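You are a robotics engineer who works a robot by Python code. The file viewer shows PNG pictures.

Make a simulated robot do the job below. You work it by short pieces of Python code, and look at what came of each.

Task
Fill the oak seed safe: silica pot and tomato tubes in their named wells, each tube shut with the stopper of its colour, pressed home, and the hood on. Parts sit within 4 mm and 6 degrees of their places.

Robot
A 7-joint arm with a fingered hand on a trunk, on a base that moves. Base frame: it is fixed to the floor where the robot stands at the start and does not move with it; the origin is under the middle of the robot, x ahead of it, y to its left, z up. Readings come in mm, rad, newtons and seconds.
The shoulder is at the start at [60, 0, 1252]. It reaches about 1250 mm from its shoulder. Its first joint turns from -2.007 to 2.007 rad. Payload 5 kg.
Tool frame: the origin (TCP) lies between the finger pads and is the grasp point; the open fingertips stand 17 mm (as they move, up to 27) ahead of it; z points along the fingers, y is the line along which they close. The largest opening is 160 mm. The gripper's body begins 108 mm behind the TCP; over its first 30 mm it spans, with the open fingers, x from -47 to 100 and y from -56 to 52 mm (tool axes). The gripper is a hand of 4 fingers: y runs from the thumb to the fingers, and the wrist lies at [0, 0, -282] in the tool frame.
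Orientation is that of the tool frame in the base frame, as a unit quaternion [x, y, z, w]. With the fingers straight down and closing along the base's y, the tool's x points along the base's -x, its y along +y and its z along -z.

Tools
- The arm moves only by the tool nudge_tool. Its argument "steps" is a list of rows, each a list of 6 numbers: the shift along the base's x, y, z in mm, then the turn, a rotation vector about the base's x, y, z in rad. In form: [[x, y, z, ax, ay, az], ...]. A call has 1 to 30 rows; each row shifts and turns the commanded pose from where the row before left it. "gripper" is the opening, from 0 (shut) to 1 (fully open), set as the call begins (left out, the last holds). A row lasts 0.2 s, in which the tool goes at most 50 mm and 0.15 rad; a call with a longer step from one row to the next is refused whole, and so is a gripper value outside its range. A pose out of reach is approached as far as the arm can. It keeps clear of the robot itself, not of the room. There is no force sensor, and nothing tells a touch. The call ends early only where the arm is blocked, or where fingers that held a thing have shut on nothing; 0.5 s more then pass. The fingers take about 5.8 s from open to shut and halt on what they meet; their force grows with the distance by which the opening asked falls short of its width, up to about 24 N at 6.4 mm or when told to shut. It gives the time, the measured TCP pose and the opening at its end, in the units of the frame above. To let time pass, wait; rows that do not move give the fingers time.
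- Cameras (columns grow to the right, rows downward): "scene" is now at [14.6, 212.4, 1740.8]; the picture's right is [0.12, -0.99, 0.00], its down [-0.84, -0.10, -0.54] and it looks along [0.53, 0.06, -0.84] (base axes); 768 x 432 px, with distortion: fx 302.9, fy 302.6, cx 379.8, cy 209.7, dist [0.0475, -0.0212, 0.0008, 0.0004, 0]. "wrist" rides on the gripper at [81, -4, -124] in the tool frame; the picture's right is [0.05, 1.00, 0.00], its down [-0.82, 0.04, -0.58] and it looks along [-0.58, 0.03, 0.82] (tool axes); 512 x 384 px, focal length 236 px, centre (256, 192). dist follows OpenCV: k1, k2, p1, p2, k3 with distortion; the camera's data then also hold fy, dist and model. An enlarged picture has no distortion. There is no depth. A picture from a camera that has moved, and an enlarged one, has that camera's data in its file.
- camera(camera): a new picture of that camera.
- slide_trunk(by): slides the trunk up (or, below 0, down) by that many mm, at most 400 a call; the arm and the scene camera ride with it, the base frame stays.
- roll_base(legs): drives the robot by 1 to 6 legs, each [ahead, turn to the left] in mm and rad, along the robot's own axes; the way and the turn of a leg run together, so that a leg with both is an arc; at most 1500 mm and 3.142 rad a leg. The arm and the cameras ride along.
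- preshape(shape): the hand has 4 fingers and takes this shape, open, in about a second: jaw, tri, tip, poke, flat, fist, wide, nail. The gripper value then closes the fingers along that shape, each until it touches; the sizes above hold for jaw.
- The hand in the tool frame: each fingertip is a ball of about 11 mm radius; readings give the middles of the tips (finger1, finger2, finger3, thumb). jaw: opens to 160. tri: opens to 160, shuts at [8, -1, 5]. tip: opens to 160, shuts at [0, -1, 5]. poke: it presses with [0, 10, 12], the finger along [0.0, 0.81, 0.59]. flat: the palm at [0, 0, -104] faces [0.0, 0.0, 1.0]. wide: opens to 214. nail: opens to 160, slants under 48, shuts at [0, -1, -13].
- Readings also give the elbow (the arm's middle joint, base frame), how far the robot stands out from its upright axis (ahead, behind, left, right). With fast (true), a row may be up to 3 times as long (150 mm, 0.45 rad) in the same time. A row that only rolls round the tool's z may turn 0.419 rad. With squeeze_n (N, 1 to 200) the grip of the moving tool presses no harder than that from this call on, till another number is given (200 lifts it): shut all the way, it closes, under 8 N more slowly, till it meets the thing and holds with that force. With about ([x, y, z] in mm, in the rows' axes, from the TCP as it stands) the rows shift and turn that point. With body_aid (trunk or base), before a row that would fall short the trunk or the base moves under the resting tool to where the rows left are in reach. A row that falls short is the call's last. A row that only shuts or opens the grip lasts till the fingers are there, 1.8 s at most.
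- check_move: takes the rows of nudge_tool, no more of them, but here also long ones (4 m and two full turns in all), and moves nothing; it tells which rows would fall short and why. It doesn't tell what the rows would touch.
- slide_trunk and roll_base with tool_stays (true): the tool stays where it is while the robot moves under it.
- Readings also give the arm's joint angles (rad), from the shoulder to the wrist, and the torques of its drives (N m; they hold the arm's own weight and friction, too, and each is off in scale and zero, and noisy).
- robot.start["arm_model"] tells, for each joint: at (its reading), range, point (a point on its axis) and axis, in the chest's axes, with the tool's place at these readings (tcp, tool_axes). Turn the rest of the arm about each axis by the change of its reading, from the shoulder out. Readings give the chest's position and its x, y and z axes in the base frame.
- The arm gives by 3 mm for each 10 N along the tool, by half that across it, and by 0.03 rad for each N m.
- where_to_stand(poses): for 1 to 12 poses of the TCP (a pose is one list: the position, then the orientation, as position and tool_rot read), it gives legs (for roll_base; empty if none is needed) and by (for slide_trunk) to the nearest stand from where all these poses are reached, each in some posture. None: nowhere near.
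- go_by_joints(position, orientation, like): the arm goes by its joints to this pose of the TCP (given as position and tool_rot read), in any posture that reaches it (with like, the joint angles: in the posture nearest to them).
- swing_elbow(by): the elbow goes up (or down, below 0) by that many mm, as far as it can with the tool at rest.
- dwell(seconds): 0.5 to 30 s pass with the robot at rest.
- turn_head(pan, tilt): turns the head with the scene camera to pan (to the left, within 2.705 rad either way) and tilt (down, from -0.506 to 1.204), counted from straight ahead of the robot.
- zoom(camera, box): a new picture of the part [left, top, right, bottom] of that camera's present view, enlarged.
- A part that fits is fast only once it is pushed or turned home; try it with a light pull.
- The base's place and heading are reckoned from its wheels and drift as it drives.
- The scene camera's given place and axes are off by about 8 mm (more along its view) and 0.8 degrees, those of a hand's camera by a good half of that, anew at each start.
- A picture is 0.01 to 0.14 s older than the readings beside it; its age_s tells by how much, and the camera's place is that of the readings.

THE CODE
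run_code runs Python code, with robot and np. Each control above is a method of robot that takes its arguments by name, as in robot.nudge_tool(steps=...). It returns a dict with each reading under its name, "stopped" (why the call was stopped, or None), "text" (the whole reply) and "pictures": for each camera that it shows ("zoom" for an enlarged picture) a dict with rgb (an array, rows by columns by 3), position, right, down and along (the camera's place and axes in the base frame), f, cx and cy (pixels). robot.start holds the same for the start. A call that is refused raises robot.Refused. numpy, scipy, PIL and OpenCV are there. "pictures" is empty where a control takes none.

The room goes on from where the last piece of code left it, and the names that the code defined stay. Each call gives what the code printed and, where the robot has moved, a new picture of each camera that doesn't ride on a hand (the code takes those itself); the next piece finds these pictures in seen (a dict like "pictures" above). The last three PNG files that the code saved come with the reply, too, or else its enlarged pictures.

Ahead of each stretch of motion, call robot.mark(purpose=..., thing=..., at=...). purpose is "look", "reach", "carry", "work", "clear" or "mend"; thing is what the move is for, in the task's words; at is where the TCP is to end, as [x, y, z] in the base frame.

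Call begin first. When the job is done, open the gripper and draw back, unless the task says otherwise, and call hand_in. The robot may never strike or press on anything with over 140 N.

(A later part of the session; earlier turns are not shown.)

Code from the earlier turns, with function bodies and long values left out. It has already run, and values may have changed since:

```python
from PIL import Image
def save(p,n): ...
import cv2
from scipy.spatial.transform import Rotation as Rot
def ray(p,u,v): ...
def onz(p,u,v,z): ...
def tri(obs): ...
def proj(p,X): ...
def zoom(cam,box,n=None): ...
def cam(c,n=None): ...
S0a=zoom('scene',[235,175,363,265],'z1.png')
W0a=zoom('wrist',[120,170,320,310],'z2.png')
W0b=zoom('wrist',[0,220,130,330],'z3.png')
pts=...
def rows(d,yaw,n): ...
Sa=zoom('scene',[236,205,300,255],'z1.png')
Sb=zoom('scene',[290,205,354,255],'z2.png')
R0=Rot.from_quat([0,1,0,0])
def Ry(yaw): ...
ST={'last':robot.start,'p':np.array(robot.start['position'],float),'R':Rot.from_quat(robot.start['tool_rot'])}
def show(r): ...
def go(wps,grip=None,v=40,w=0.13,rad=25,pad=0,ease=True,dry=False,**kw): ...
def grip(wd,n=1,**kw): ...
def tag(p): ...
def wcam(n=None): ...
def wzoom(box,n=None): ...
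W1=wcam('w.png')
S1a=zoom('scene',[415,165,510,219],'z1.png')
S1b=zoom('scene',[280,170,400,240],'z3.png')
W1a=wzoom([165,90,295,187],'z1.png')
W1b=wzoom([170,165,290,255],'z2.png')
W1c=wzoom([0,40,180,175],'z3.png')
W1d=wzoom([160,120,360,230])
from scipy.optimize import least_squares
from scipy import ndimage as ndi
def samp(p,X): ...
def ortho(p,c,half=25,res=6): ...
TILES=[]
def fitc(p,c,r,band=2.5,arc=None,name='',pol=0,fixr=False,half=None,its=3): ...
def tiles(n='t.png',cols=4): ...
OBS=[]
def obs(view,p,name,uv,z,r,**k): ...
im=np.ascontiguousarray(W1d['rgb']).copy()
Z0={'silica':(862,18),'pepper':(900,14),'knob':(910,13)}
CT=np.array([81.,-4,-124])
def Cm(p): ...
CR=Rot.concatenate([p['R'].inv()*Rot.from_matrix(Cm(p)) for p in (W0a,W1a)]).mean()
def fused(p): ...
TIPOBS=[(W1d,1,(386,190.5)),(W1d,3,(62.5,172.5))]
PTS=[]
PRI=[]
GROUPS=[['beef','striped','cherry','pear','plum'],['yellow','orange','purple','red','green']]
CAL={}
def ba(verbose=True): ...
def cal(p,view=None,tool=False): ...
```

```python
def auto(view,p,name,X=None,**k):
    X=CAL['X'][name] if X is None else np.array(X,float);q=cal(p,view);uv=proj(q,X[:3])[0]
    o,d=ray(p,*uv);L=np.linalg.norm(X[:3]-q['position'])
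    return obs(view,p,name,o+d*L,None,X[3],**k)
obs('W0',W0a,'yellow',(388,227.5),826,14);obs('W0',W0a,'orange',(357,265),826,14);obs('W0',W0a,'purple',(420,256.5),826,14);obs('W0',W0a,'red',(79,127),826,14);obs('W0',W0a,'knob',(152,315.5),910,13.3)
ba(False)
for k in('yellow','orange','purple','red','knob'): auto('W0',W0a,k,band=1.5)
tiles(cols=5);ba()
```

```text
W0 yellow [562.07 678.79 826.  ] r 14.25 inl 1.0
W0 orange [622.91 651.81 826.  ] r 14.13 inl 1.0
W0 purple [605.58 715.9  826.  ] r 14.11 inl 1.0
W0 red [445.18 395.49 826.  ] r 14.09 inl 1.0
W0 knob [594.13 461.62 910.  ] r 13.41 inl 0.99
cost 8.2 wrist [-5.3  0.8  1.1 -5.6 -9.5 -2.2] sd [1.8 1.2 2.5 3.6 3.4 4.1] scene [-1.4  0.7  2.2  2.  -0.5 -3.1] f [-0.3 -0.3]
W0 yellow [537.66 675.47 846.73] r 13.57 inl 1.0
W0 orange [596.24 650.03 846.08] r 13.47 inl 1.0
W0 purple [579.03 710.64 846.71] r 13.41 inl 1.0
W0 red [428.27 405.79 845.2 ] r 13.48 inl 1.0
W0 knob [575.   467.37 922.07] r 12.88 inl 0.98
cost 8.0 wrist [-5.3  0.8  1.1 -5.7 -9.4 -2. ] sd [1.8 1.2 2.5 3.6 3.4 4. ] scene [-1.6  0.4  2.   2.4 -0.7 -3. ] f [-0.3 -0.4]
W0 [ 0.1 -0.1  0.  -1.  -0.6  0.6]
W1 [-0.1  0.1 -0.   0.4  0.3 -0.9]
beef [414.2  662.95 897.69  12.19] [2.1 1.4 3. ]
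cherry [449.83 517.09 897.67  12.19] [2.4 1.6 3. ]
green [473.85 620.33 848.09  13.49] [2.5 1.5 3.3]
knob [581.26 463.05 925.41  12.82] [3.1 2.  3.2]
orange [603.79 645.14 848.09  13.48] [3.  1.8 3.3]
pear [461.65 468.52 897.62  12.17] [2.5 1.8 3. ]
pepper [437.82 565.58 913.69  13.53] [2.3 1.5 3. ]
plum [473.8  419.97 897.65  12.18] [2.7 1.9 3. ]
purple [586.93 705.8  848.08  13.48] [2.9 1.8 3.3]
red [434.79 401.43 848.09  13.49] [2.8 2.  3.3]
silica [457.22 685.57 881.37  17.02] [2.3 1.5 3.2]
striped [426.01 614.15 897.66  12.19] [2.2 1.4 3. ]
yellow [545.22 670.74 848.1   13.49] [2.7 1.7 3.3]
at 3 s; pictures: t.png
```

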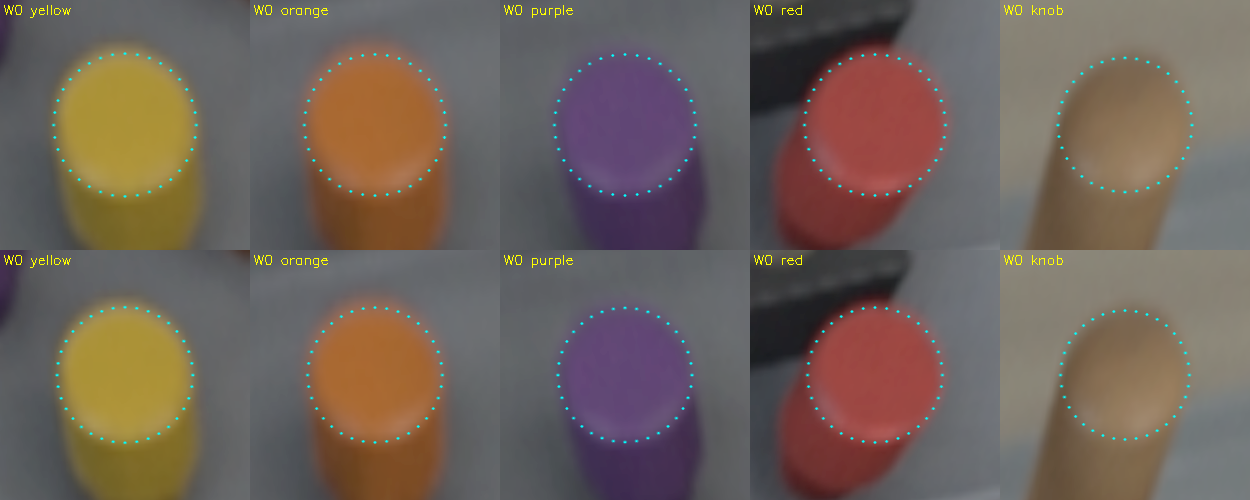

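```python
c=cal
print('plum well',tri([(c(S1a),286,222),(c(dict(W0b,tcp=W0a['tcp'],R=W0a['R']),'W0'),54,219)]))
print('rack NL top',tri([(c(Sa),222,369),(c(W1a,'W1'),400,23)]),'NL bottom',tri([(c(Sa),239,388),(c(W1a,'W1'),398,7)]))
print('rack NR top',tri([(c(Sb),558,281),(c(W1c,'W1'),9,150)]),'NR bottom',tri([(c(Sb),562,300),(c(W1c,'W1'),47,140)]))
print('hood NL top',tri([(c(Sb),149,145),(c(W1c,'W1'),325,319),(c(W0a,'W0'),236,213)]))
print('hood FL top',tri([(c(S1b),56,131),(c(W0a,'W0'),307,298)]))
print('hood FR top',tri([(c(S1b),468,16),(c(W0a,'W0'),98,356)]))
for z in(900,905):print([onz(c(S1b),*uv,z).round(1) for uv in[(56,131),(468,16),(540,188),(105,320)]])
for z in(860,):
  for n,uv in dict(cherry=(189,231),plum=(286,222),pear=(479,203),striped=(574,193)).items(): fitc(c(S1a),onz(c(S1a),*uv,z),13,name=n)
  print([onz(c(S1a),*uv,z).round(1) for uv in[(584,58),(665,271),(105,103),(393,120)]])
tiles()
def cyl(im,p,c,r,z0,z1,col=(0,255,0),s=1):
    th=np.linspace(0,2*np.pi,73)
    for z in (z0,z1):
        uv=proj(p,np.c_[c[0]+r*np.cos(th),c[1]+r*np.sin(th),z+0*th])*s
        for u in uv: cv2.circle(im,(int(u[0]*16-8),int(u[1]*16-8)),12,col,-1,cv2.LINE_AA,4)
def big(p,s=2,g=.7): return np.ascontiguousarray((255*(cv2.resize(np.asarray(p['rgb']).astype(np.uint8),None,fx=s,fy=s,interpolation=cv2.INTER_CUBIC)/255.)**g).astype(np.uint8))
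im=big(W1a);cyl(im,c(W1a,'W1'),CAL['X']['silica'],17,823,881.4,s=2);cyl(im,c(W1a,'W1'),CAL['X']['striped'],12,840,900.5,s=2);cyl(im,c(W1a,'W1'),CAL['X']['green'],13.5,835,848,s=2)
Image.fromarray(im).save('z1.png')
```

```text
plum well (array([646.345,  41.854, 891.037]), [5.6, 5.6])
rack NL top (array([389.503, 682.805, 842.478]), [0.0, 0.0]) NL bottom (array([389.182, 682.281, 826.124]), [0.2, 0.2])
rack NR top (array([460.545, 391.135, 843.683]), [0.1, 0.1]) NR bottom (array([460.862, 391.516, 826.177]), [0.5, 0.5])
hood NL top (array([468.665, 539.509, 902.768]), [0.1, 0.2, 0.3])
hood FL top (array([583.759, 598.089, 901.111]), [1.2, 1.2])
hood FR top (array([692.064, 386.791, 902.426]), [0.4, 0.4])
[array([585.5, 599.8, 900. ]), array([693.6, 387. , 900. ]), array([579.7, 328.5, 900. ]), array([470.7, 540.5, 900. ])]
[array([582.1, 597.5, 905. ]), array([689.6, 386. , 905. ]), array([576.3, 327.8, 905. ]), array([468. , 538.5, 905. ])]
cherry [665.31  80.31 860.  ] r 12.65 inl 1.0
plum [675.85  37.45 860.  ] r 12.65 inl 1.0
pear [696.91 -48.27 860.  ] r 12.65 inl 1.0
striped [707.45 -91.15 860.  ] r 12.65 inl 1.0
[array([ 787.5, -101. ,  860. ]), array([ 669.1, -127.9,  860. ]), array([734. , 120.1, 860. ]), array([739.8, -11.4, 860. ])]
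at 3 s; pictures: t.png, z1.png
```

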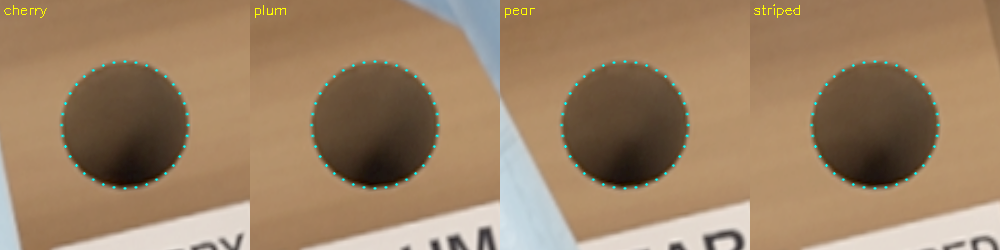

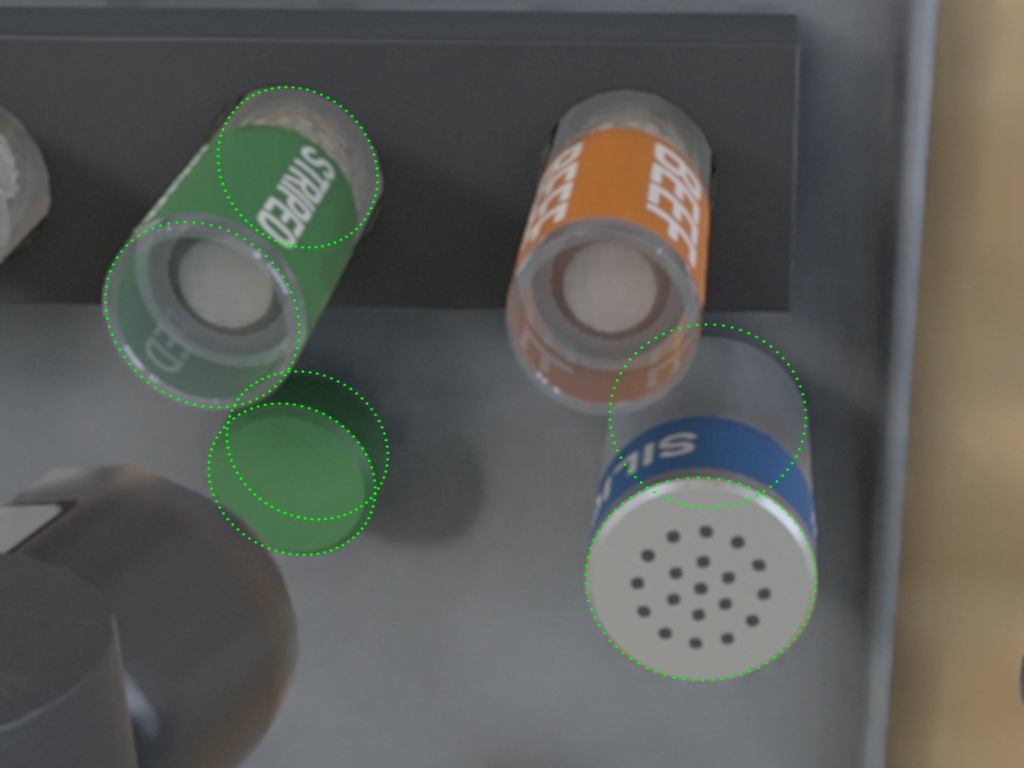

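```python
r=go([([456,689.5,915],0.2)],grip=46);print(r['fingertips'])
W2=wcam('w.png')
def wz(X,half=30,n=None,view=None):
    p=cal(wcam(),view);uv=proj(p,np.array(X)[:3])[0];d=(np.array(X)[:3]-p['position'])@p['along'];h=min(190,max(32,half*p['f']/d));w=h*4/3
    u=np.clip(uv[0],w,511-w);v=np.clip(uv[1],h,383-h)
    return wzoom([u-w,v-h,u+w,v+h],n)
for k in('silica','yellow','orange','purple','beef'):
    auto('W2',wz(CAL['X'][k],24),k)
tiles(cols=5)
W2d=wzoom([170,120,340,230],'z1.png')
```

```text
t 4.8 pos [457.6, 688.6, 913.7] cmd [456.  689.5 915. ] rv [-0.002  0.     0.198] z [ 0.    -0.002 -1.   ] w 46.1 stop None
[[29.9, 125.9, -15.0], [-0.3, 33.5, 5.9], [-30.1, 124.6, -14.7], [0.3, -35.6, 3.8]]
W2 silica [450.02 685.58 882.93] r 16.87 inl 0.85
W2 yellow [537.85 671.34 848.76] r 13.49 inl 0.96
W2 orange [596.67 646.03 848.03] r 13.51 inl 0.99
W2 purple [579.44 706.52 848.61] r 13.5 inl 0.99
W2 beef [407.71 662.47 899.47] r 12.62 inl 0.84
at 5 s; pictures: scene, w.png, t.png, z1.png
```

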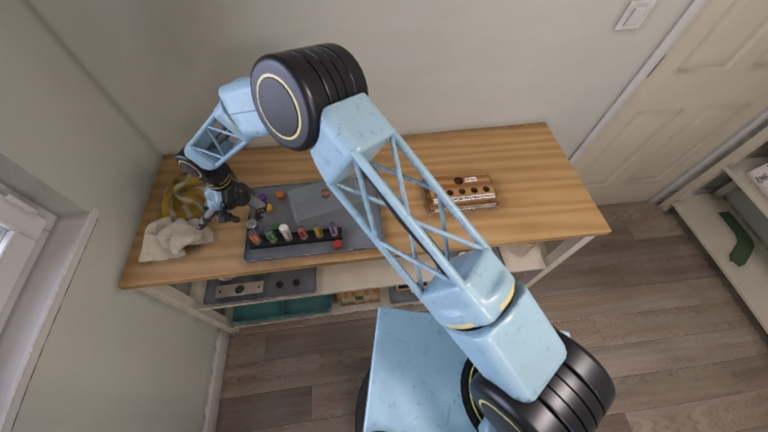

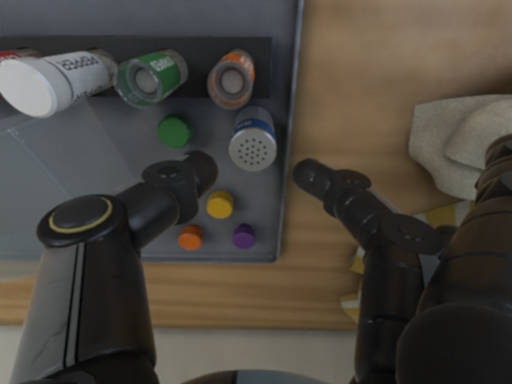

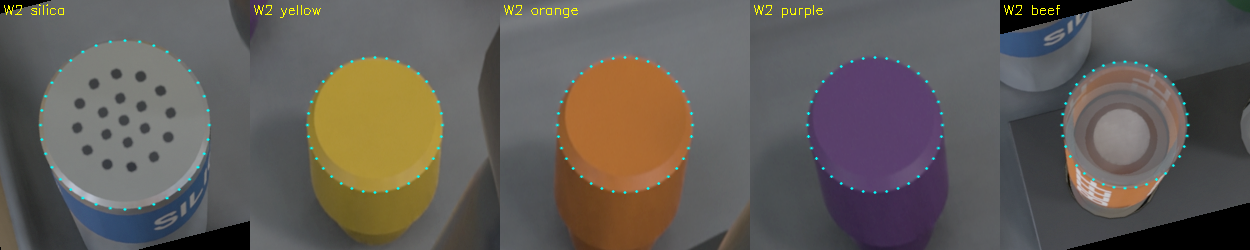

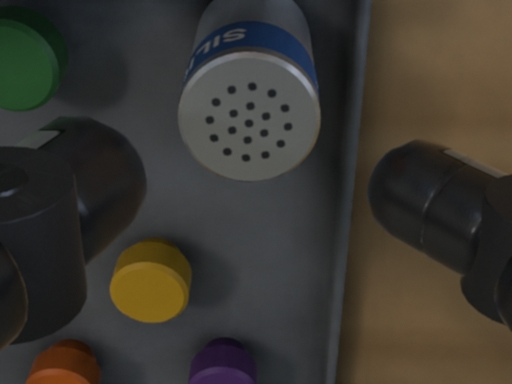

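```python
OBS[:]=[o for o in OBS if (o[0],o[2]) not in[('W2','beef'),('W2','silica')]]
def pt(view,p,name,uv,z):
    PTS[:]=[o for o in PTS if (o[0],o[2])!=(view,name)];PTS.append((view,p,name,onz(p,*uv,z),0.))
def blob(p,uv,h=5):
    u,v=int(uv[0]),int(uv[1]);I=np.asarray(p['rgb'],float).sum(2)[v-h:v+h+1,u-h:u+h+1];w=np.clip((I.max()*.7+I.min()*.3)-I,0,None);cy,cx=ndi.center_of_mass(w);return u-h+cx+.5,v-h+cy+.5
pt('W2',W2d,'silc',blob(W2d,(249,123),7),883);pt('W1',W1a,'silc',blob(W1a,(350,294),6),883);pt('S',Sa,'silc',blob(Sa,(240,158),4),883)
TIPOBS[:]=[(W2d,1,(411,186)),(W2d,3,(101,172))]
S2a=zoom('scene',[420,165,504,213],'z1.png')
for n,uv in dict(cherry=(189,231),plum=(286,222),pear=(479,203),striped=(574,193)).items(): obs('S',S1a,'w_'+n,uv,863,12.6)
TILES.clear()
GROUPS.append(['w_cherry','w_plum','w_beef','w_pear','w_striped'])
PRI[:]=[lambda X,tw,Rw:(np.linalg.norm(X['w_cherry'][:3]-X['w_striped'][:3])-176)/1.5]
ba()
S2h=tag(zoom('scene',[180,170,290,240],'z2.png'))
im=big(W2d);q=cal(W2d,'W2')
for t in W2d['tips'][[1,3]]:
    X=q['tcp']+q['R'].apply(t);uv=proj(q,X)[0]*2;d=(X-q['position'])@q['along']
    cv2.circle(im,(int(uv[0]),int(uv[1])),int(22*q['f']/d),(0,255,0),1)
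Image.fromarray(im).save('z3.png')
im=big(S2h);qs=cal(S2h)
for t in W2d['tips']:
    X=q['tcp']+q['R'].apply(t);uv=proj(qs,X)[0]*2;d=(X-qs['position'])@qs['along']
    cv2.circle(im,(int(uv[0]),int(uv[1])),int(22*qs['f']/d),(0,255,0),1)
Image.fromarray(im).save('z2.png')
```

```text
S w_cherry [659.48  79.72 863.  ] r 12.54 inl 1.0
S w_plum [669.77  37.18 863.  ] r 12.54 inl 1.0
S w_pear [690.32 -47.89 863.  ] r 12.54 inl 1.0
S w_striped [700.62 -90.43 863.  ] r 12.54 inl 1.0
cost 8.7 wrist [ -2.7   0.9  -3.4  -6.1 -10.3  -0.9] sd [1.9 1.2 2.9 3.1 2.9 3.9] scene [-4.1  0.4  5.2  2.6 -0.4 -1.7] f [ 0.1 -0.7]
W0 [ 0.1 -0.2  0.  -1.  -0.6  0.5]
W1 [ 0.   0.1 -0.   0.3  0.3 -0.9]
W2 [-0.1  0.1 -0.   0.1  0.1 -0. ]
beef [411.86 662.42 902.34  12.18] [2.  1.3 3.1]
cherry [447.27 516.61 902.32  12.18] [2.3 1.5 3.1]
green [471.41 619.75 852.86  13.48] [2.2 1.4 3.3]
knob [578.43 462.43 930.15  12.81] [2.9 1.8 3.3]
orange [601.32 644.39 852.86  13.47] [2.6 1.6 3.3]
pear [459.02 468.05 902.28  12.16] [2.4 1.6 3.1]
pepper [435.34 565.08 918.31  13.52] [2.2 1.4 3.1]
plum [471.07 419.52 902.31  12.17] [2.6 1.8 3.2]
purple [584.52 704.96 852.85  13.47] [2.5 1.5 3.3]
red [432.02 401.09 852.86  13.48] [2.7 1.8 3.3]
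silc [455.04 685.06 887.54  -0.  ] [2.2 1.3 3.6]
silica [454.91 684.96 886.03  17.  ] [2.2 1.3 3.3]
striped [423.6  613.64 902.3   12.18] [2.1 1.3 3.1]
w_cherry [660.69  80.28 866.27  12.6 ] [ 7.8  3.1 11.4]
w_pear [691.99 -47.95 866.27  12.6 ] [ 8.1  3.8 11.4]
w_plum [671.14  37.54 866.27  12.6 ] [ 7.8  3.3 11.4]
w_striped [702.43 -90.7  866.27  12.6 ] [ 8.1  3.9 11.4]
yellow [542.78 670.02 852.87  13.48] [2.4 1.4 3.3]
at 5 s; pictures: z1.png, z3.png, z2.png
```

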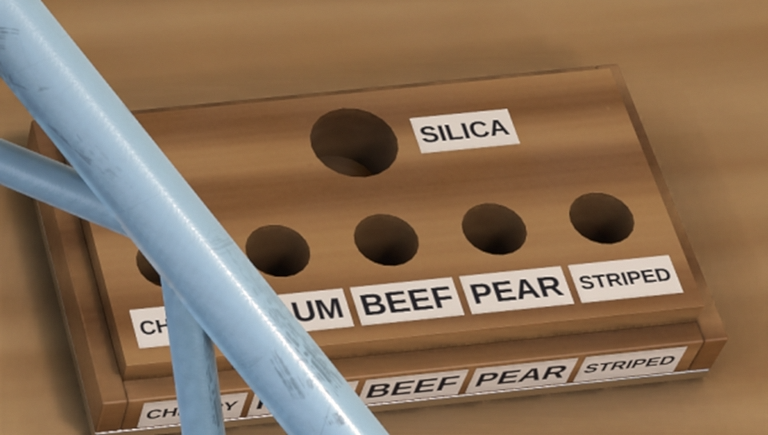

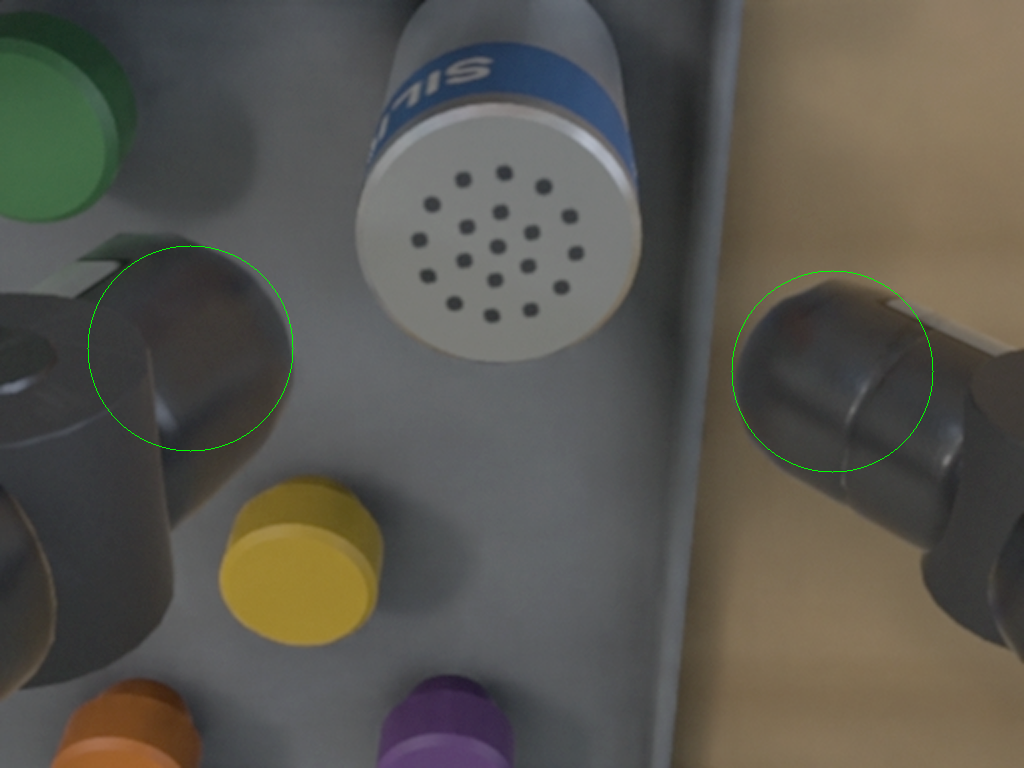

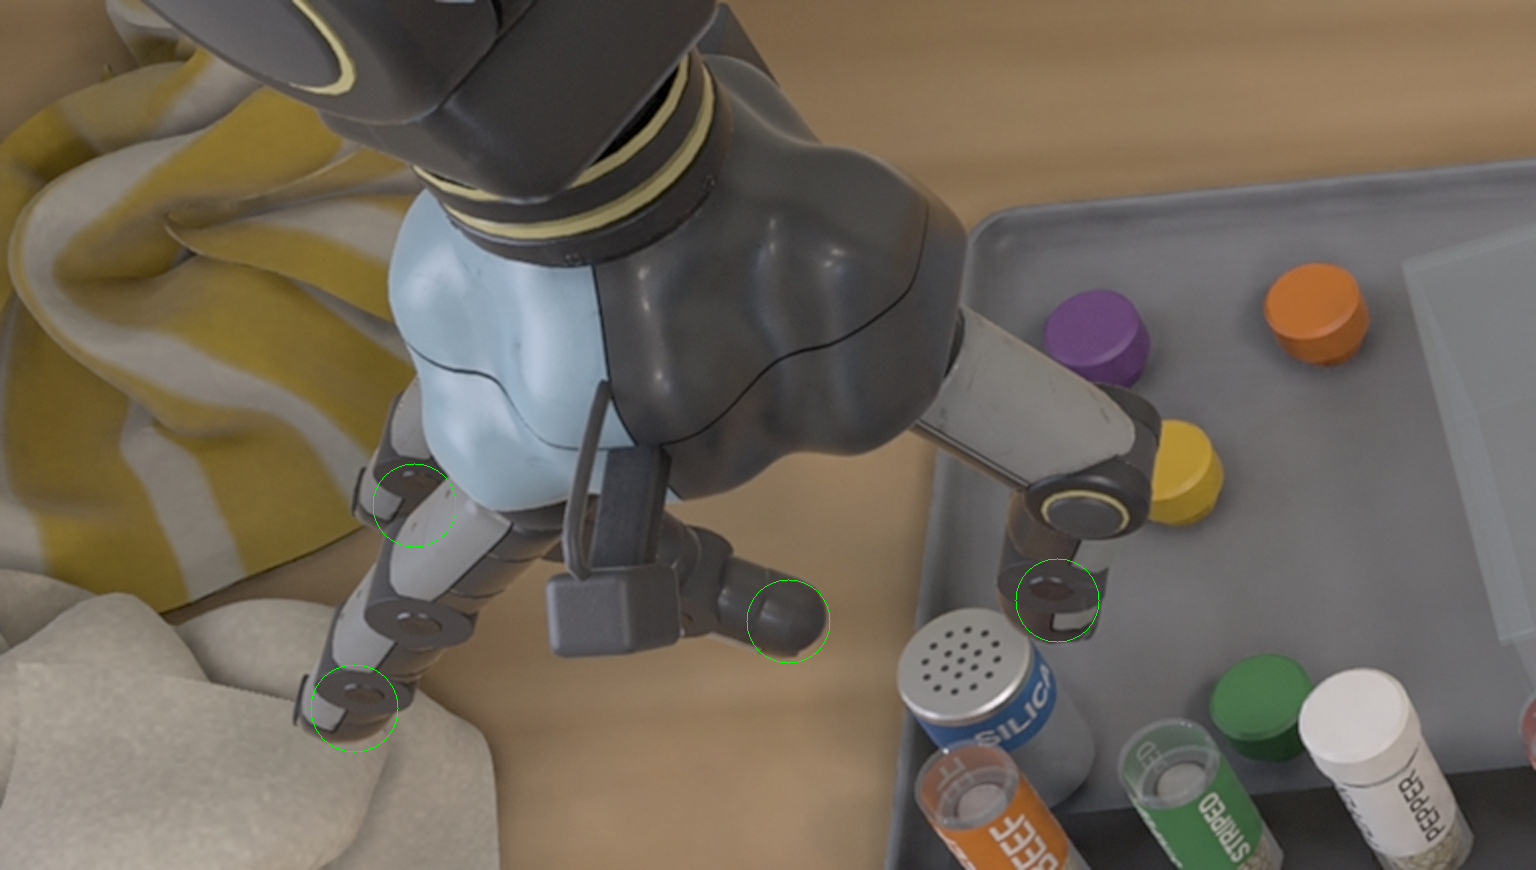

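```python
STIP=[('W2',S2h,1,(395,309.5))]
def ba(verbose=True):
    views=sorted({o[0] for o in OBS+PTS if o[0][0]!='S'});names=sorted({o[2] for o in OBS+PTS})
    F={o[0]:fused(o[1]) for o in OBS+PTS if o[0][0]!='S'}
    init={o[2]:np.r_[o[3],o[4]] for o in OBS+PTS};init.update({k:v for k,v in CAL['X'].items() if k in init})
    nv=len(views);x0=np.r_[CAL['x'][:14],np.zeros(6*nv),np.concatenate([init[n] for n in names])]
    A=OBS+PTS;vi=np.array([views.index(o[0]) if o[0][0]!='S' else -1 for o in A]);ni=np.array([names.index(o[2]) for o in A]);isS=vi<0
    Cs=np.array([Cm(o[1]) for o in A]);Os=np.array([o[1]['position'] for o in A]);D=np.array([o[3] for o in A])-Os;Ls=np.linalg.norm(D,axis=1)
    Dc=np.einsum('nji,nj->ni',Cs,D)/Ls[:,None];As=np.array([o[4] for o in A])/Ls
    Ft=np.array([F[v][0] for v in views]);FR=Rot.concatenate([F[v][1] for v in views])
    def poses(x):
        e=x[14:14+6*nv].reshape(-1,6);return Ft+e[:,:3],Rot.from_rotvec(e[:,3:]/1000)*FR
    def res(x,parts=False):
        Rw=CR*Rot.from_rotvec(x[3:6]/1000);tw=CT+x[:3];Rs=Rot.from_rotvec(x[9:12]/1000).as_matrix()
        X=x[14+6*nv:].reshape(-1,4);T,R=poses(x)
        o=np.where(isS[:,None],Os+x[6:9],(T+R.apply(tw))[vi]);M=np.where(isS[:,None,None],Cs@Rs,(R*Rw).as_matrix()[vi]);fs=1+np.where(isS,x[13],x[12])/1000
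        q=np.einsum('nji,nj->ni',M,X[ni,:3]-o);L=np.linalg.norm(q,axis=1);dd=Dc.copy();dd[:,2]*=fs;dd/=np.linalg.norm(dd,axis=1)[:,None]
        E=np.c_[(q-dd*L[:,None])/(.15+L/2500)[:,None],np.where(As>0,(As*L/fs-X[ni,3])/(.06+L/8000),X[ni,3])]
        if parts: return E
        out=[E.ravel(),x[:3]/4,x[3:6]/7,x[6:9]/9,x[9:12]/12,x[12:14]/3,x[14:14+6*nv]/np.tile([.5,.5,.5,1.5,1.5,1.5],nv)]
        for p,i,uv in TIPOBS:
            d=Cm(p).T@ray(p,*uv)[1];q=Rw.inv().apply(p['tips'][i]*[0,1,1]-tw);out.append((q-d*np.linalg.norm(q))/1.0)
        for v,p,i,uv in STIP:
            j=views.index(v);d=Cm(p).T@ray(p,*uv)[1];q=(Cm(p)@Rs).T@(T[j]+R[j].apply(p['tips'][i]*[0,1,1])-p['position']-x[6:9]);dd=d*[1,1,1+x[13]/1000];out.append((q-dd/np.linalg.norm(dd)*np.linalg.norm(q))/1.0)
        for g in GROUPS:
            I=[names.index(n) for n in g if n in names]
            if I: out+=[(X[I,2]-X[I,2].mean())/.2,(X[I,3]-X[I,3].mean())/.03]
        for fn in PRI: out.append(np.atleast_1d(fn(dict(zip(names,X)),tw,Rw)))
        return np.concatenate(out)
    s=least_squares(res,x0,loss='soft_l1',f_scale=2,max_nfev=40);x=s.x;sd=np.sqrt(np.diag(np.linalg.pinv(s.jac.T@s.jac)));T,R=poses(x)
    CAL.update(x=x,tw=CT+x[:3],Rw=CR*Rot.from_rotvec(x[3:6]/1000),X=dict(zip(names,x[14+6*nv:].reshape(-1,4))),pose={v:(T[i],R[i]) for i,v in enumerate(views)})
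    print('cost',round(s.cost,1),'wrist',x[:6].round(1),'sd',sd[:6].round(1),'scene',x[6:12].round(1),'f',x[12:14].round(1))
    if verbose:
        for i,v in list(enumerate(views))[-3:]:print(v,x[14+6*i:][:6].round(1))
        for i,n in enumerate(names):
            if verbose is True or any(k in n for k in verbose):print(n,CAL['X'][n].round(2),sd[14+6*nv+4*i:][:3].round(1))
    for o,e in zip(A,res(x,True)):
        if np.abs(e).max()>2.5:print('  big',o[0],o[2],e.round(1))
obs('S',S2a,'w_silica',(354,142),863,17.6,arc=[(-60,230)]);obs('S',S2a,'w_beef',(386,239),863,12.6)
PRI.append(lambda X,tw,Rw:(X['w_silica'][2]-X['w_beef'][2])/.1)
ba(['sil','w_'])
Sz=zoom('scene',[448,172,472,190]);q=cal(Sz);X=CAL['X']['w_silica']
im=big(Sz,1)
for d,col in((20,(255,0,0)),(25,(0,255,0)),(30,(0,255,255))):cyl(im,q,X,X[3],X[2],X[2]-d,col)
Image.fromarray(im).save('z1.png');TILES.clear()
q=cal(S2a);A=onz(q,712,304,X[2]);print('top corner',A,'ledge/bottom',[proj(q,A-[0,0,d])[0].round(0) for d in(10,15,20,30,35,40)])
print(CAL['pose']['W2'][0],ST['p'])
```

```text
S w_silica [727.12   6.28 863.  ] r 17.5 inl 1.0
S w_beef [679.75  -5.22 863.  ] r 12.56 inl 1.0
cost 9.8 wrist [ -1.8   1.   -4.4  -6.6 -11.1  -0.8] sd [1.3 0.8 1.9 2.6 2.4 3.6] scene [-5.5  0.6  6.2  3.1  0.1 -1.7] f [ 0.1 -0.8]
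W0 [ 0.1 -0.1  0.  -0.7 -0.5  0.4]
W1 [-0.   0.1 -0.   0.3  0.2 -0.7]
W2 [-0.1  0.  -0.   0.1  0.1 -0. ]
silc [454.29 684.84 888.56   0.  ] [1.5 1.  2.5]
silica [454.08 684.71 887.17  17.  ] [1.4 1.  2.2]
w_beef [680.11  -5.35 867.96  12.6 ] [ 7.8  3.2 11.2]
w_cherry [659.55  79.99 867.96  12.6 ] [ 7.6  2.8 11.2]
w_pear [690.85 -48.23 867.96  12.6 ] [ 7.9  3.5 11.2]
w_plum [669.99  37.25 867.96  12.6 ] [ 7.7  2.9 11.2]
w_silica [727.82   6.23 867.96  17.59] [ 8.2  3.2 11.2]
w_striped [701.3  -90.99 867.96  12.6 ] [ 7.9  3.7 11.2]
top corner [ 663.905 -130.563  867.956] ledge/bottom [array([704., 319.]), array([699., 326.]), array([695., 333.]), array([687., 347.]), array([683., 354.]), array([679., 361.])]
[456.887 688.951 914.348] [456.  689.5 915. ]
at 5 s; pictures: z1.png
```

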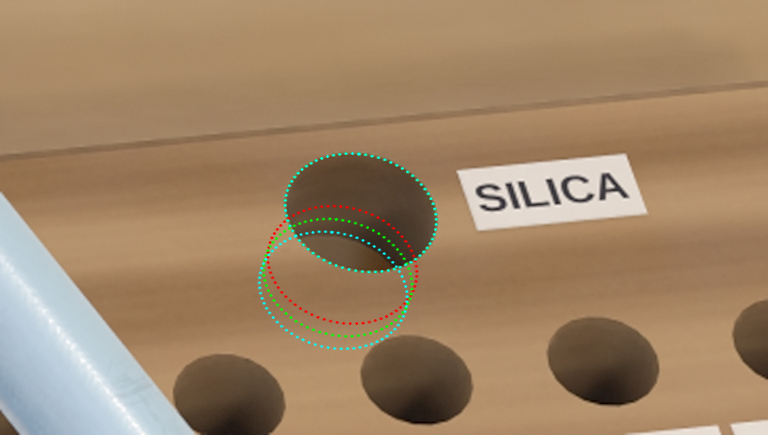

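```python
robot.mark(purpose='reach',thing='silica pot',at=[454,686,884.5])
go([([453.6,686.0,884.5],0.2,16)])
W3=wzoom([170,120,340,230],'z1.png');print(fused(W3)[0])
r=grip(0,squeeze_n=10)
W3g=wzoom([170,120,340,230],'z2.png')
```

```text
t 5.9 pos [454.7, 686.1, 883.6] cmd [453.6 686.  884.5] rv [ 0.    -0.002  0.198] z [ 0.002  0.    -1.   ] w 46.2 stop None
[454.814 685.869 884.484]
t 7.5 pos [454.5, 686.1, 883.3] cmd [453.6 686.  884.5] rv [-0.002 -0.002  0.198] z [ 0.002 -0.002 -1.   ] w 31.0 stop None
[[29.6, 113.1, -5.4], [0.3, 22.6, 6.1], [-30.2, 112.8, -6.2], [0.3, -28.1, 4.0]]
at 7 s; pictures: scene, z1.png, z2.png
```

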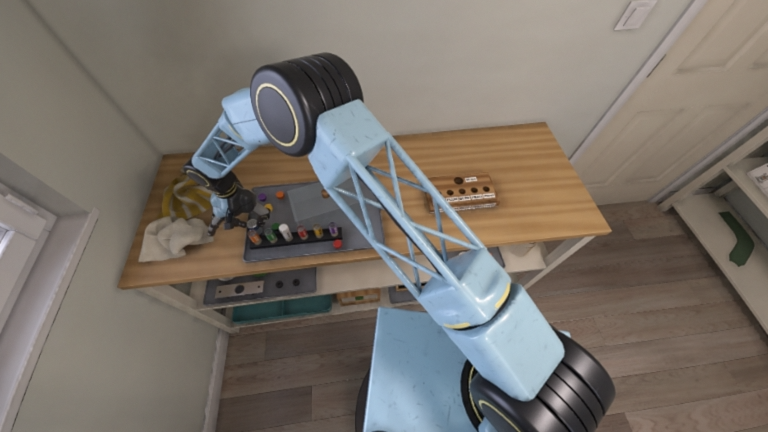

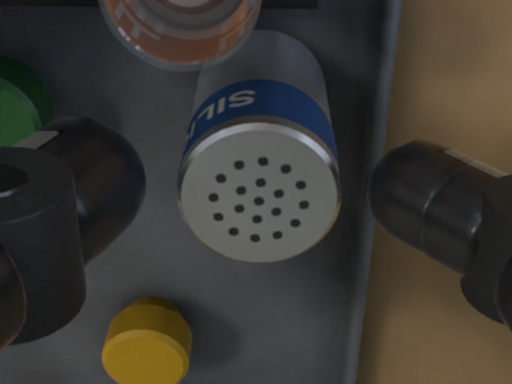

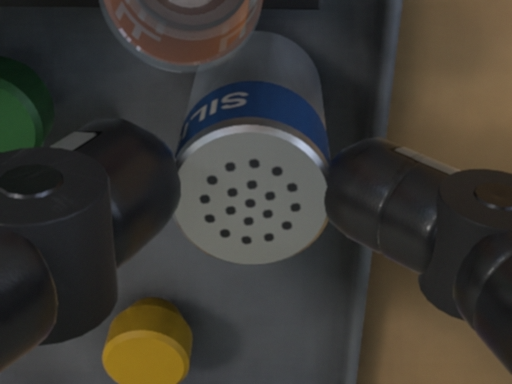

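```python
pt('W3',W3,'silc',blob(W3,(259,201),7),888)
for p in (W3,W3g):
    q=cal(p,tool=True);uv=blob(p,(259,201) if p is W3 else (250,203),7)
    c0=onz(q,*uv,4);cc,rr=fitc(q,c0,17,name='pot',arc=[(-70,70)]);print(c0,'true',q['position']+(cc-q['position'])*17/rr)
TILES.clear()
p=wzoom([215,150,295,210]);Image.fromarray(big(p)).save('z1.png')
p=zoom('scene',[220,195,280,240]);Image.fromarray(big(p,1.5)).save('z2.png')
ba(['sil'])
```

```text
pot [-1.1  -0.44  4.  ] r 16.58 inl 1.0
[-0.399 -0.684  4.   ] true [ 0.895 -0.371  0.814]
pot [-0.63 -2.12  4.  ] r 16.72 inl 1.0
[ 0.198 -2.451  4.   ] true [ 0.694 -2.102  1.909]
cost 9.9 wrist [ -1.8   1.   -4.3  -6.9 -10.9  -1. ] sd [1.3 0.8 1.9 2.4 2.3 3.6] scene [-5.5  0.6  5.9  3.3 -0.  -1.8] f [ 0.3 -0.8]
W1 [-0.   0.2  0.   0.3  0.2 -0.7]
W2 [-0.   0.1  0.   0.1  0.1 -0. ]
W3 [-0.1 -0.1 -0.1  0.  -0.   0. ]
silc [454.3  684.93 888.7    0.  ] [1.5 0.9 2.4]
silica [454.14 684.8  887.21  17.  ] [1.4 0.9 2.2]
w_silica [728.07   6.43 867.85  17.59] [ 8.2  3.2 11.2]
at 7 s; pictures: z1.png, z2.png
```

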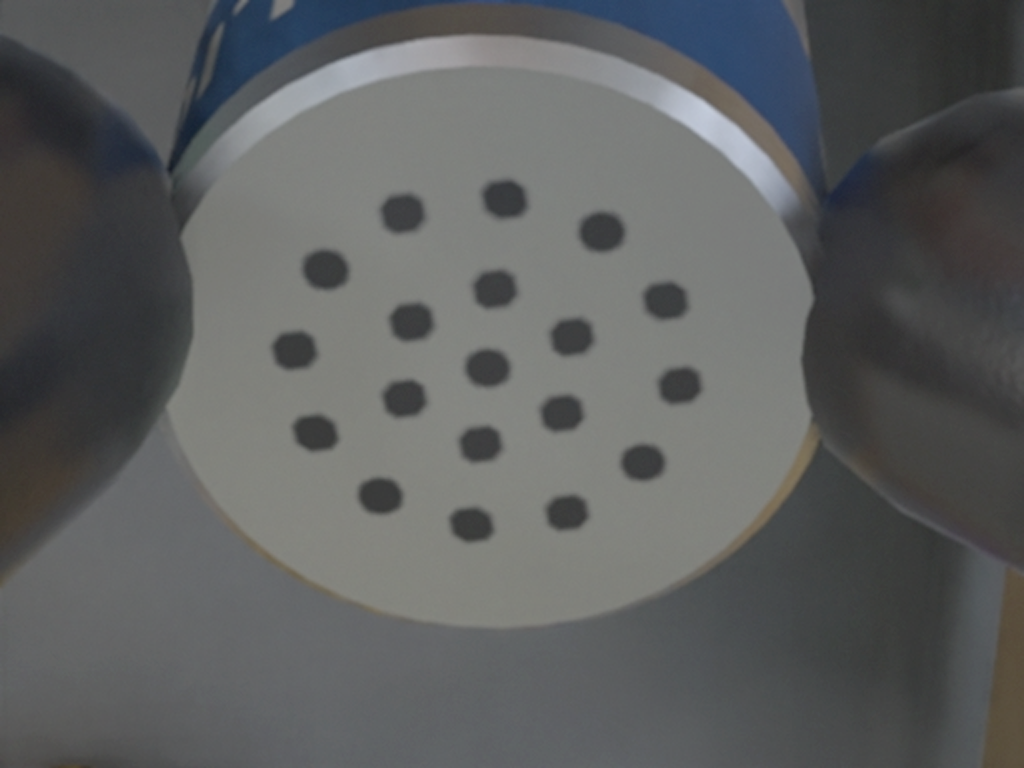

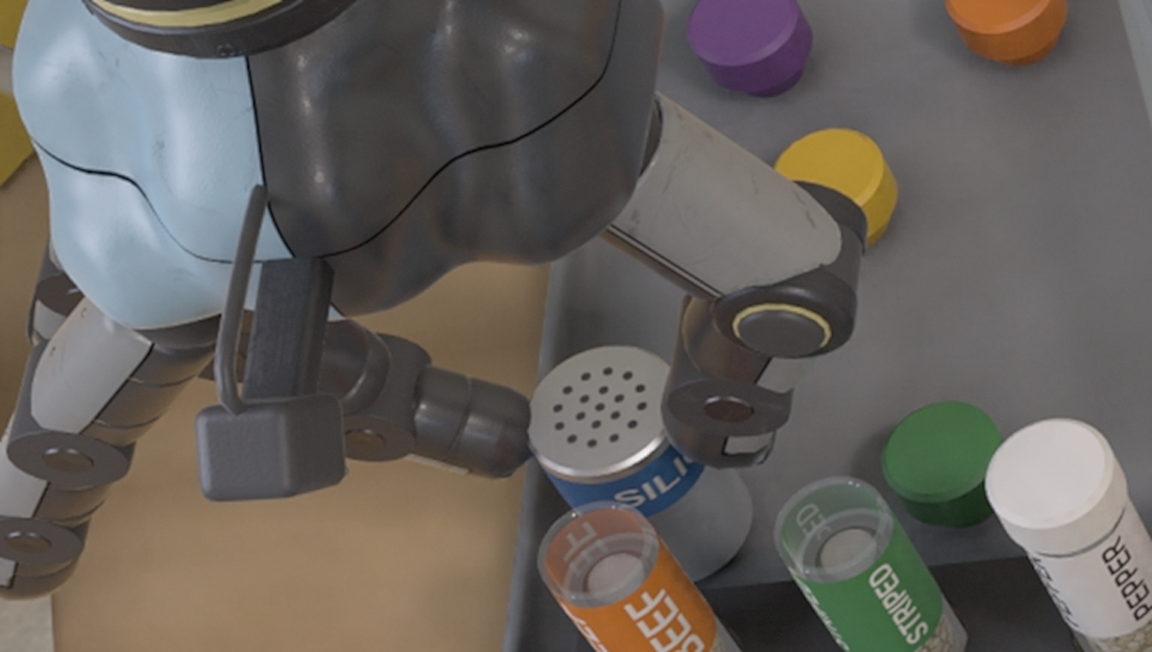

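```python
robot.mark(purpose='carry',thing='silica pot',at=[728,9,892])
r=go([([453.6,686.0,896],0.2,8)]);print(r['fingertips'])
p=wzoom([170,120,340,230],'z1.png');print(blob(W3g,(250,203),7),blob(p,(250,203),7))
```

```text
t 8.4 pos [455.8, 685.4, 895.8] cmd [453.6 686.  896. ] rv [ 0.    -0.002  0.198] z [ 0.002  0.    -1.   ] w 31.0 stop None
[[29.3, 97.7, 2.9], [0.3, 22.6, 6.1], [-29.5, 97.8, 2.7], [0.3, -28.1, 4.0]]
(np.float64(250.29410756717238), np.float64(203.32401526229208)) (np.float64(250.35064624222116), np.float64(203.35040689325035))
at 8 s; pictures: scene, z1.png
```

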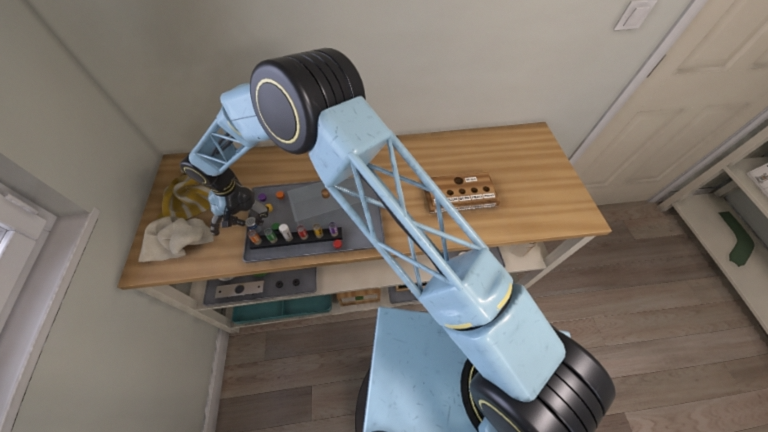

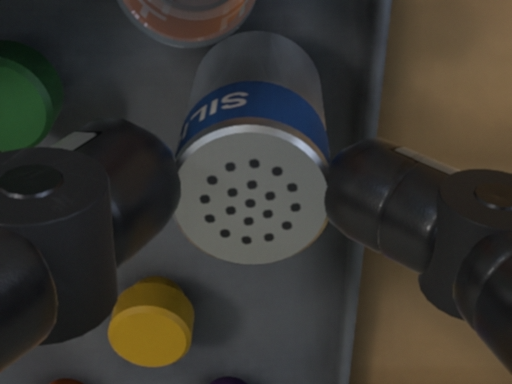

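```python
Hs=tag(zoom('scene',[215,190,275,235]));Hw=wzoom([20,100,460,330])
Image.fromarray(big(Hs,2)).save('z1.png');Image.fromarray(big(Hw,3,.55)).save('z2.png')
```

```text
at 8 s; pictures: z1.png, z2.png
```

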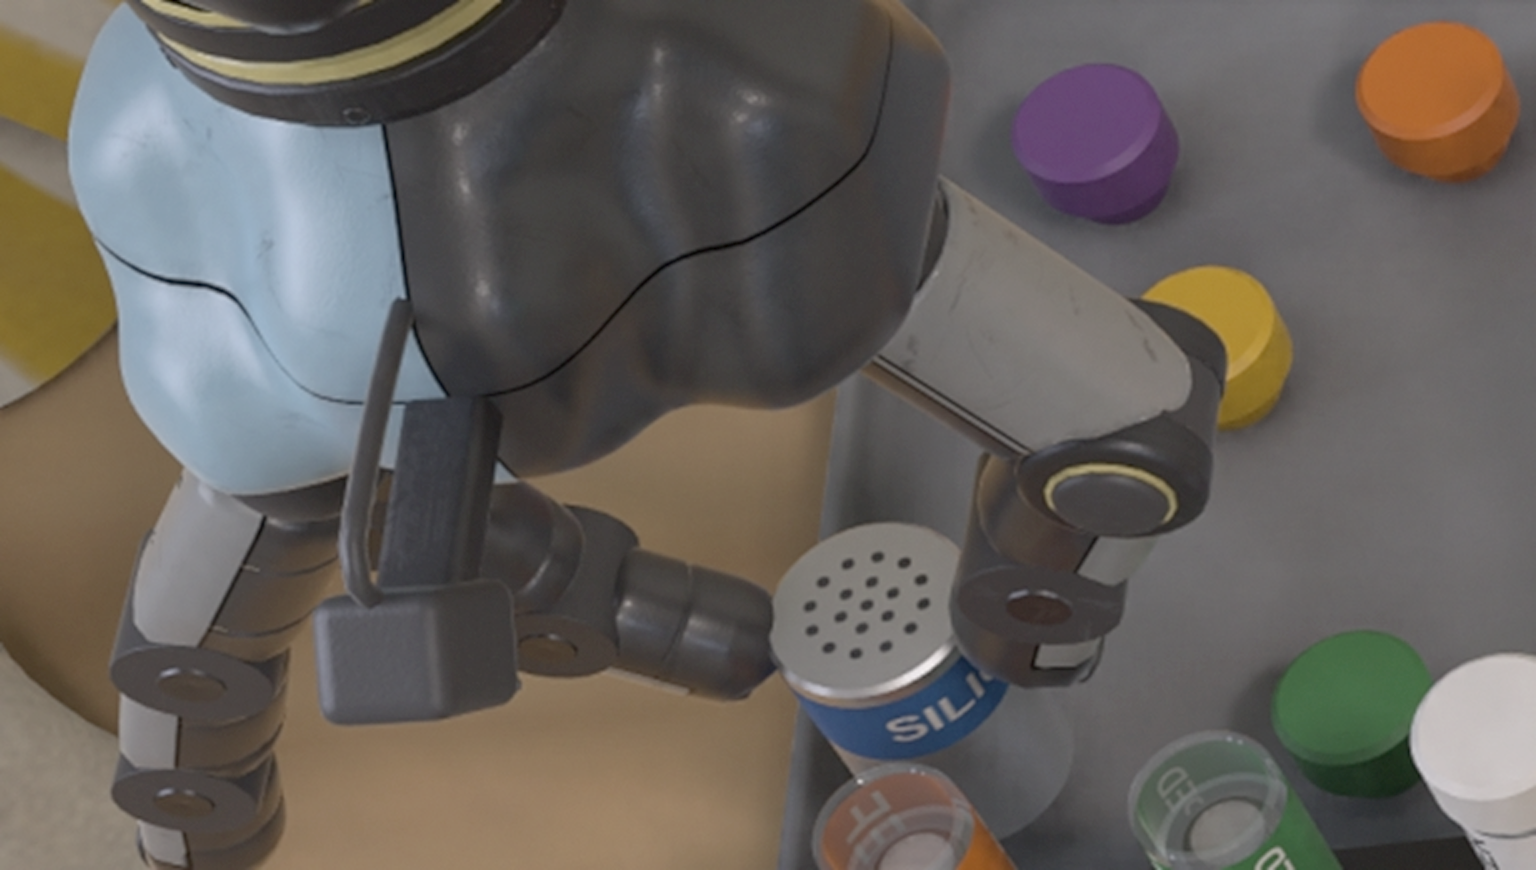

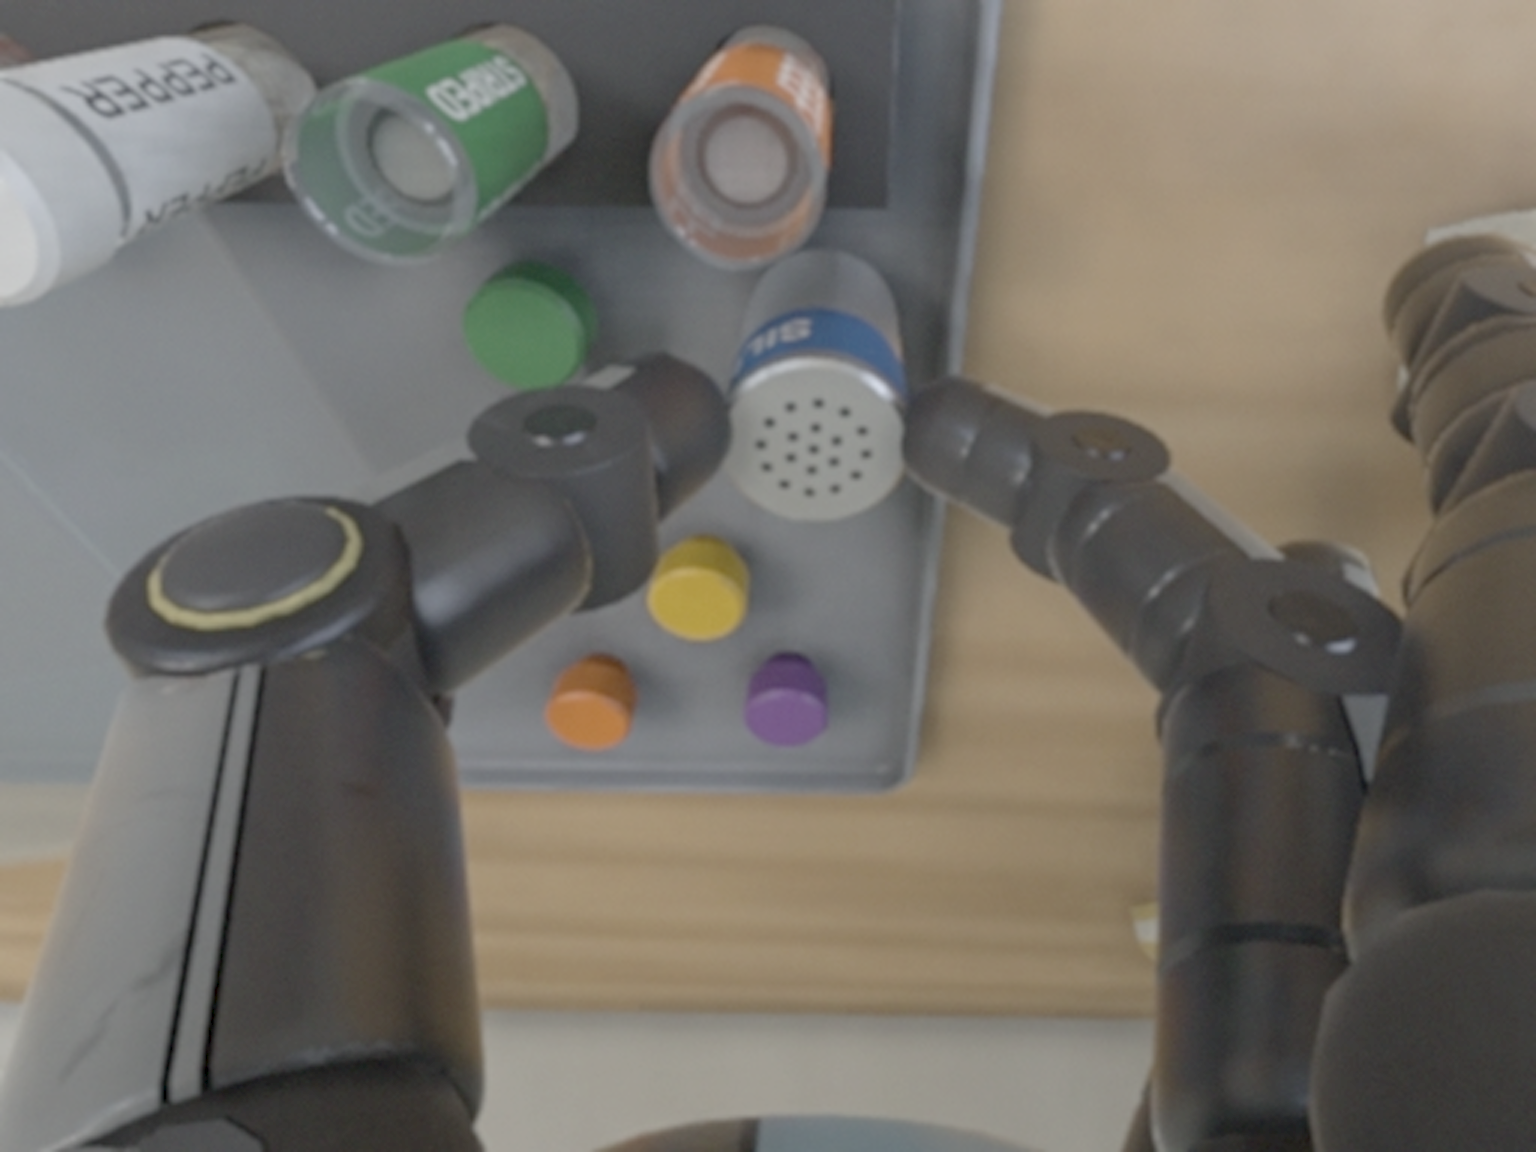

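```python
qw=cal(Hw);qs=cal(Hs)
for n,a,b in[('thumb dist',(1038,606),(559,423)),('thumb mid',(1110,498),(255,565)),('finger dist',(548,651),(1101,441)),('pot',(866,605),(813,449))]:
    X,e=tri([(qs,a[0]/2,a[1]/2),(qw,b[0]/3,b[1]/3)]);print(n,qw['R'].inv().apply(X-qw['tcp']).round(1),e)
qt=cal(Hw,tool=True)
def onx(q,u,v,x):
    o,d=ray(q,u,v);return R0.inv().apply(o+d*(-x-o[0])/d[0])
print('finger mid',onx(qt,1312/3,618/3,12),onx(qt,1405/3,655/3,12),'finger dist edge',onx(qt,1168/3,452/3,11),'thumb dist edge',onx(qt,468/3,440/3,14))
r=go([([453.6,686,1015],0.2),([690,40,1015],0.24,45),([705,22,985],0.24)],rad=40)
print(r['fingertips'])
W4=wcam('w.png')
```

```text
thumb dist [ 17.6 -38.9 -27.5] [0.2, 0.2]
thumb mid [ 19.7 -61.5 -61.9] [0.5, 0.5]
finger dist [ 21.3  37.  -31. ] [0.7, 0.7]
pot [ 3.1 -2.6 -8.3] [0.4, 0.4]
finger mid [ 12.     58.135 -55.803] [ 12.     66.313 -61.377] finger dist edge [ 11.     53.574 -17.706] thumb dist edge [ 14.    -52.358 -27.802]
t 13.1 pos [704.9, 23.3, 983.3] cmd [705.  22. 985.] rv [-0.006  0.     0.244] z [ 0.001 -0.006 -1.   ] w 30.6 stop None
[[29.7, 96.7, 4.2], [-0.4, 24.7, 6.1], [-30.0, 97.7, 4.1], [0.3, -28.1, 4.0]]
at 13 s; pictures: scene, w.png
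```

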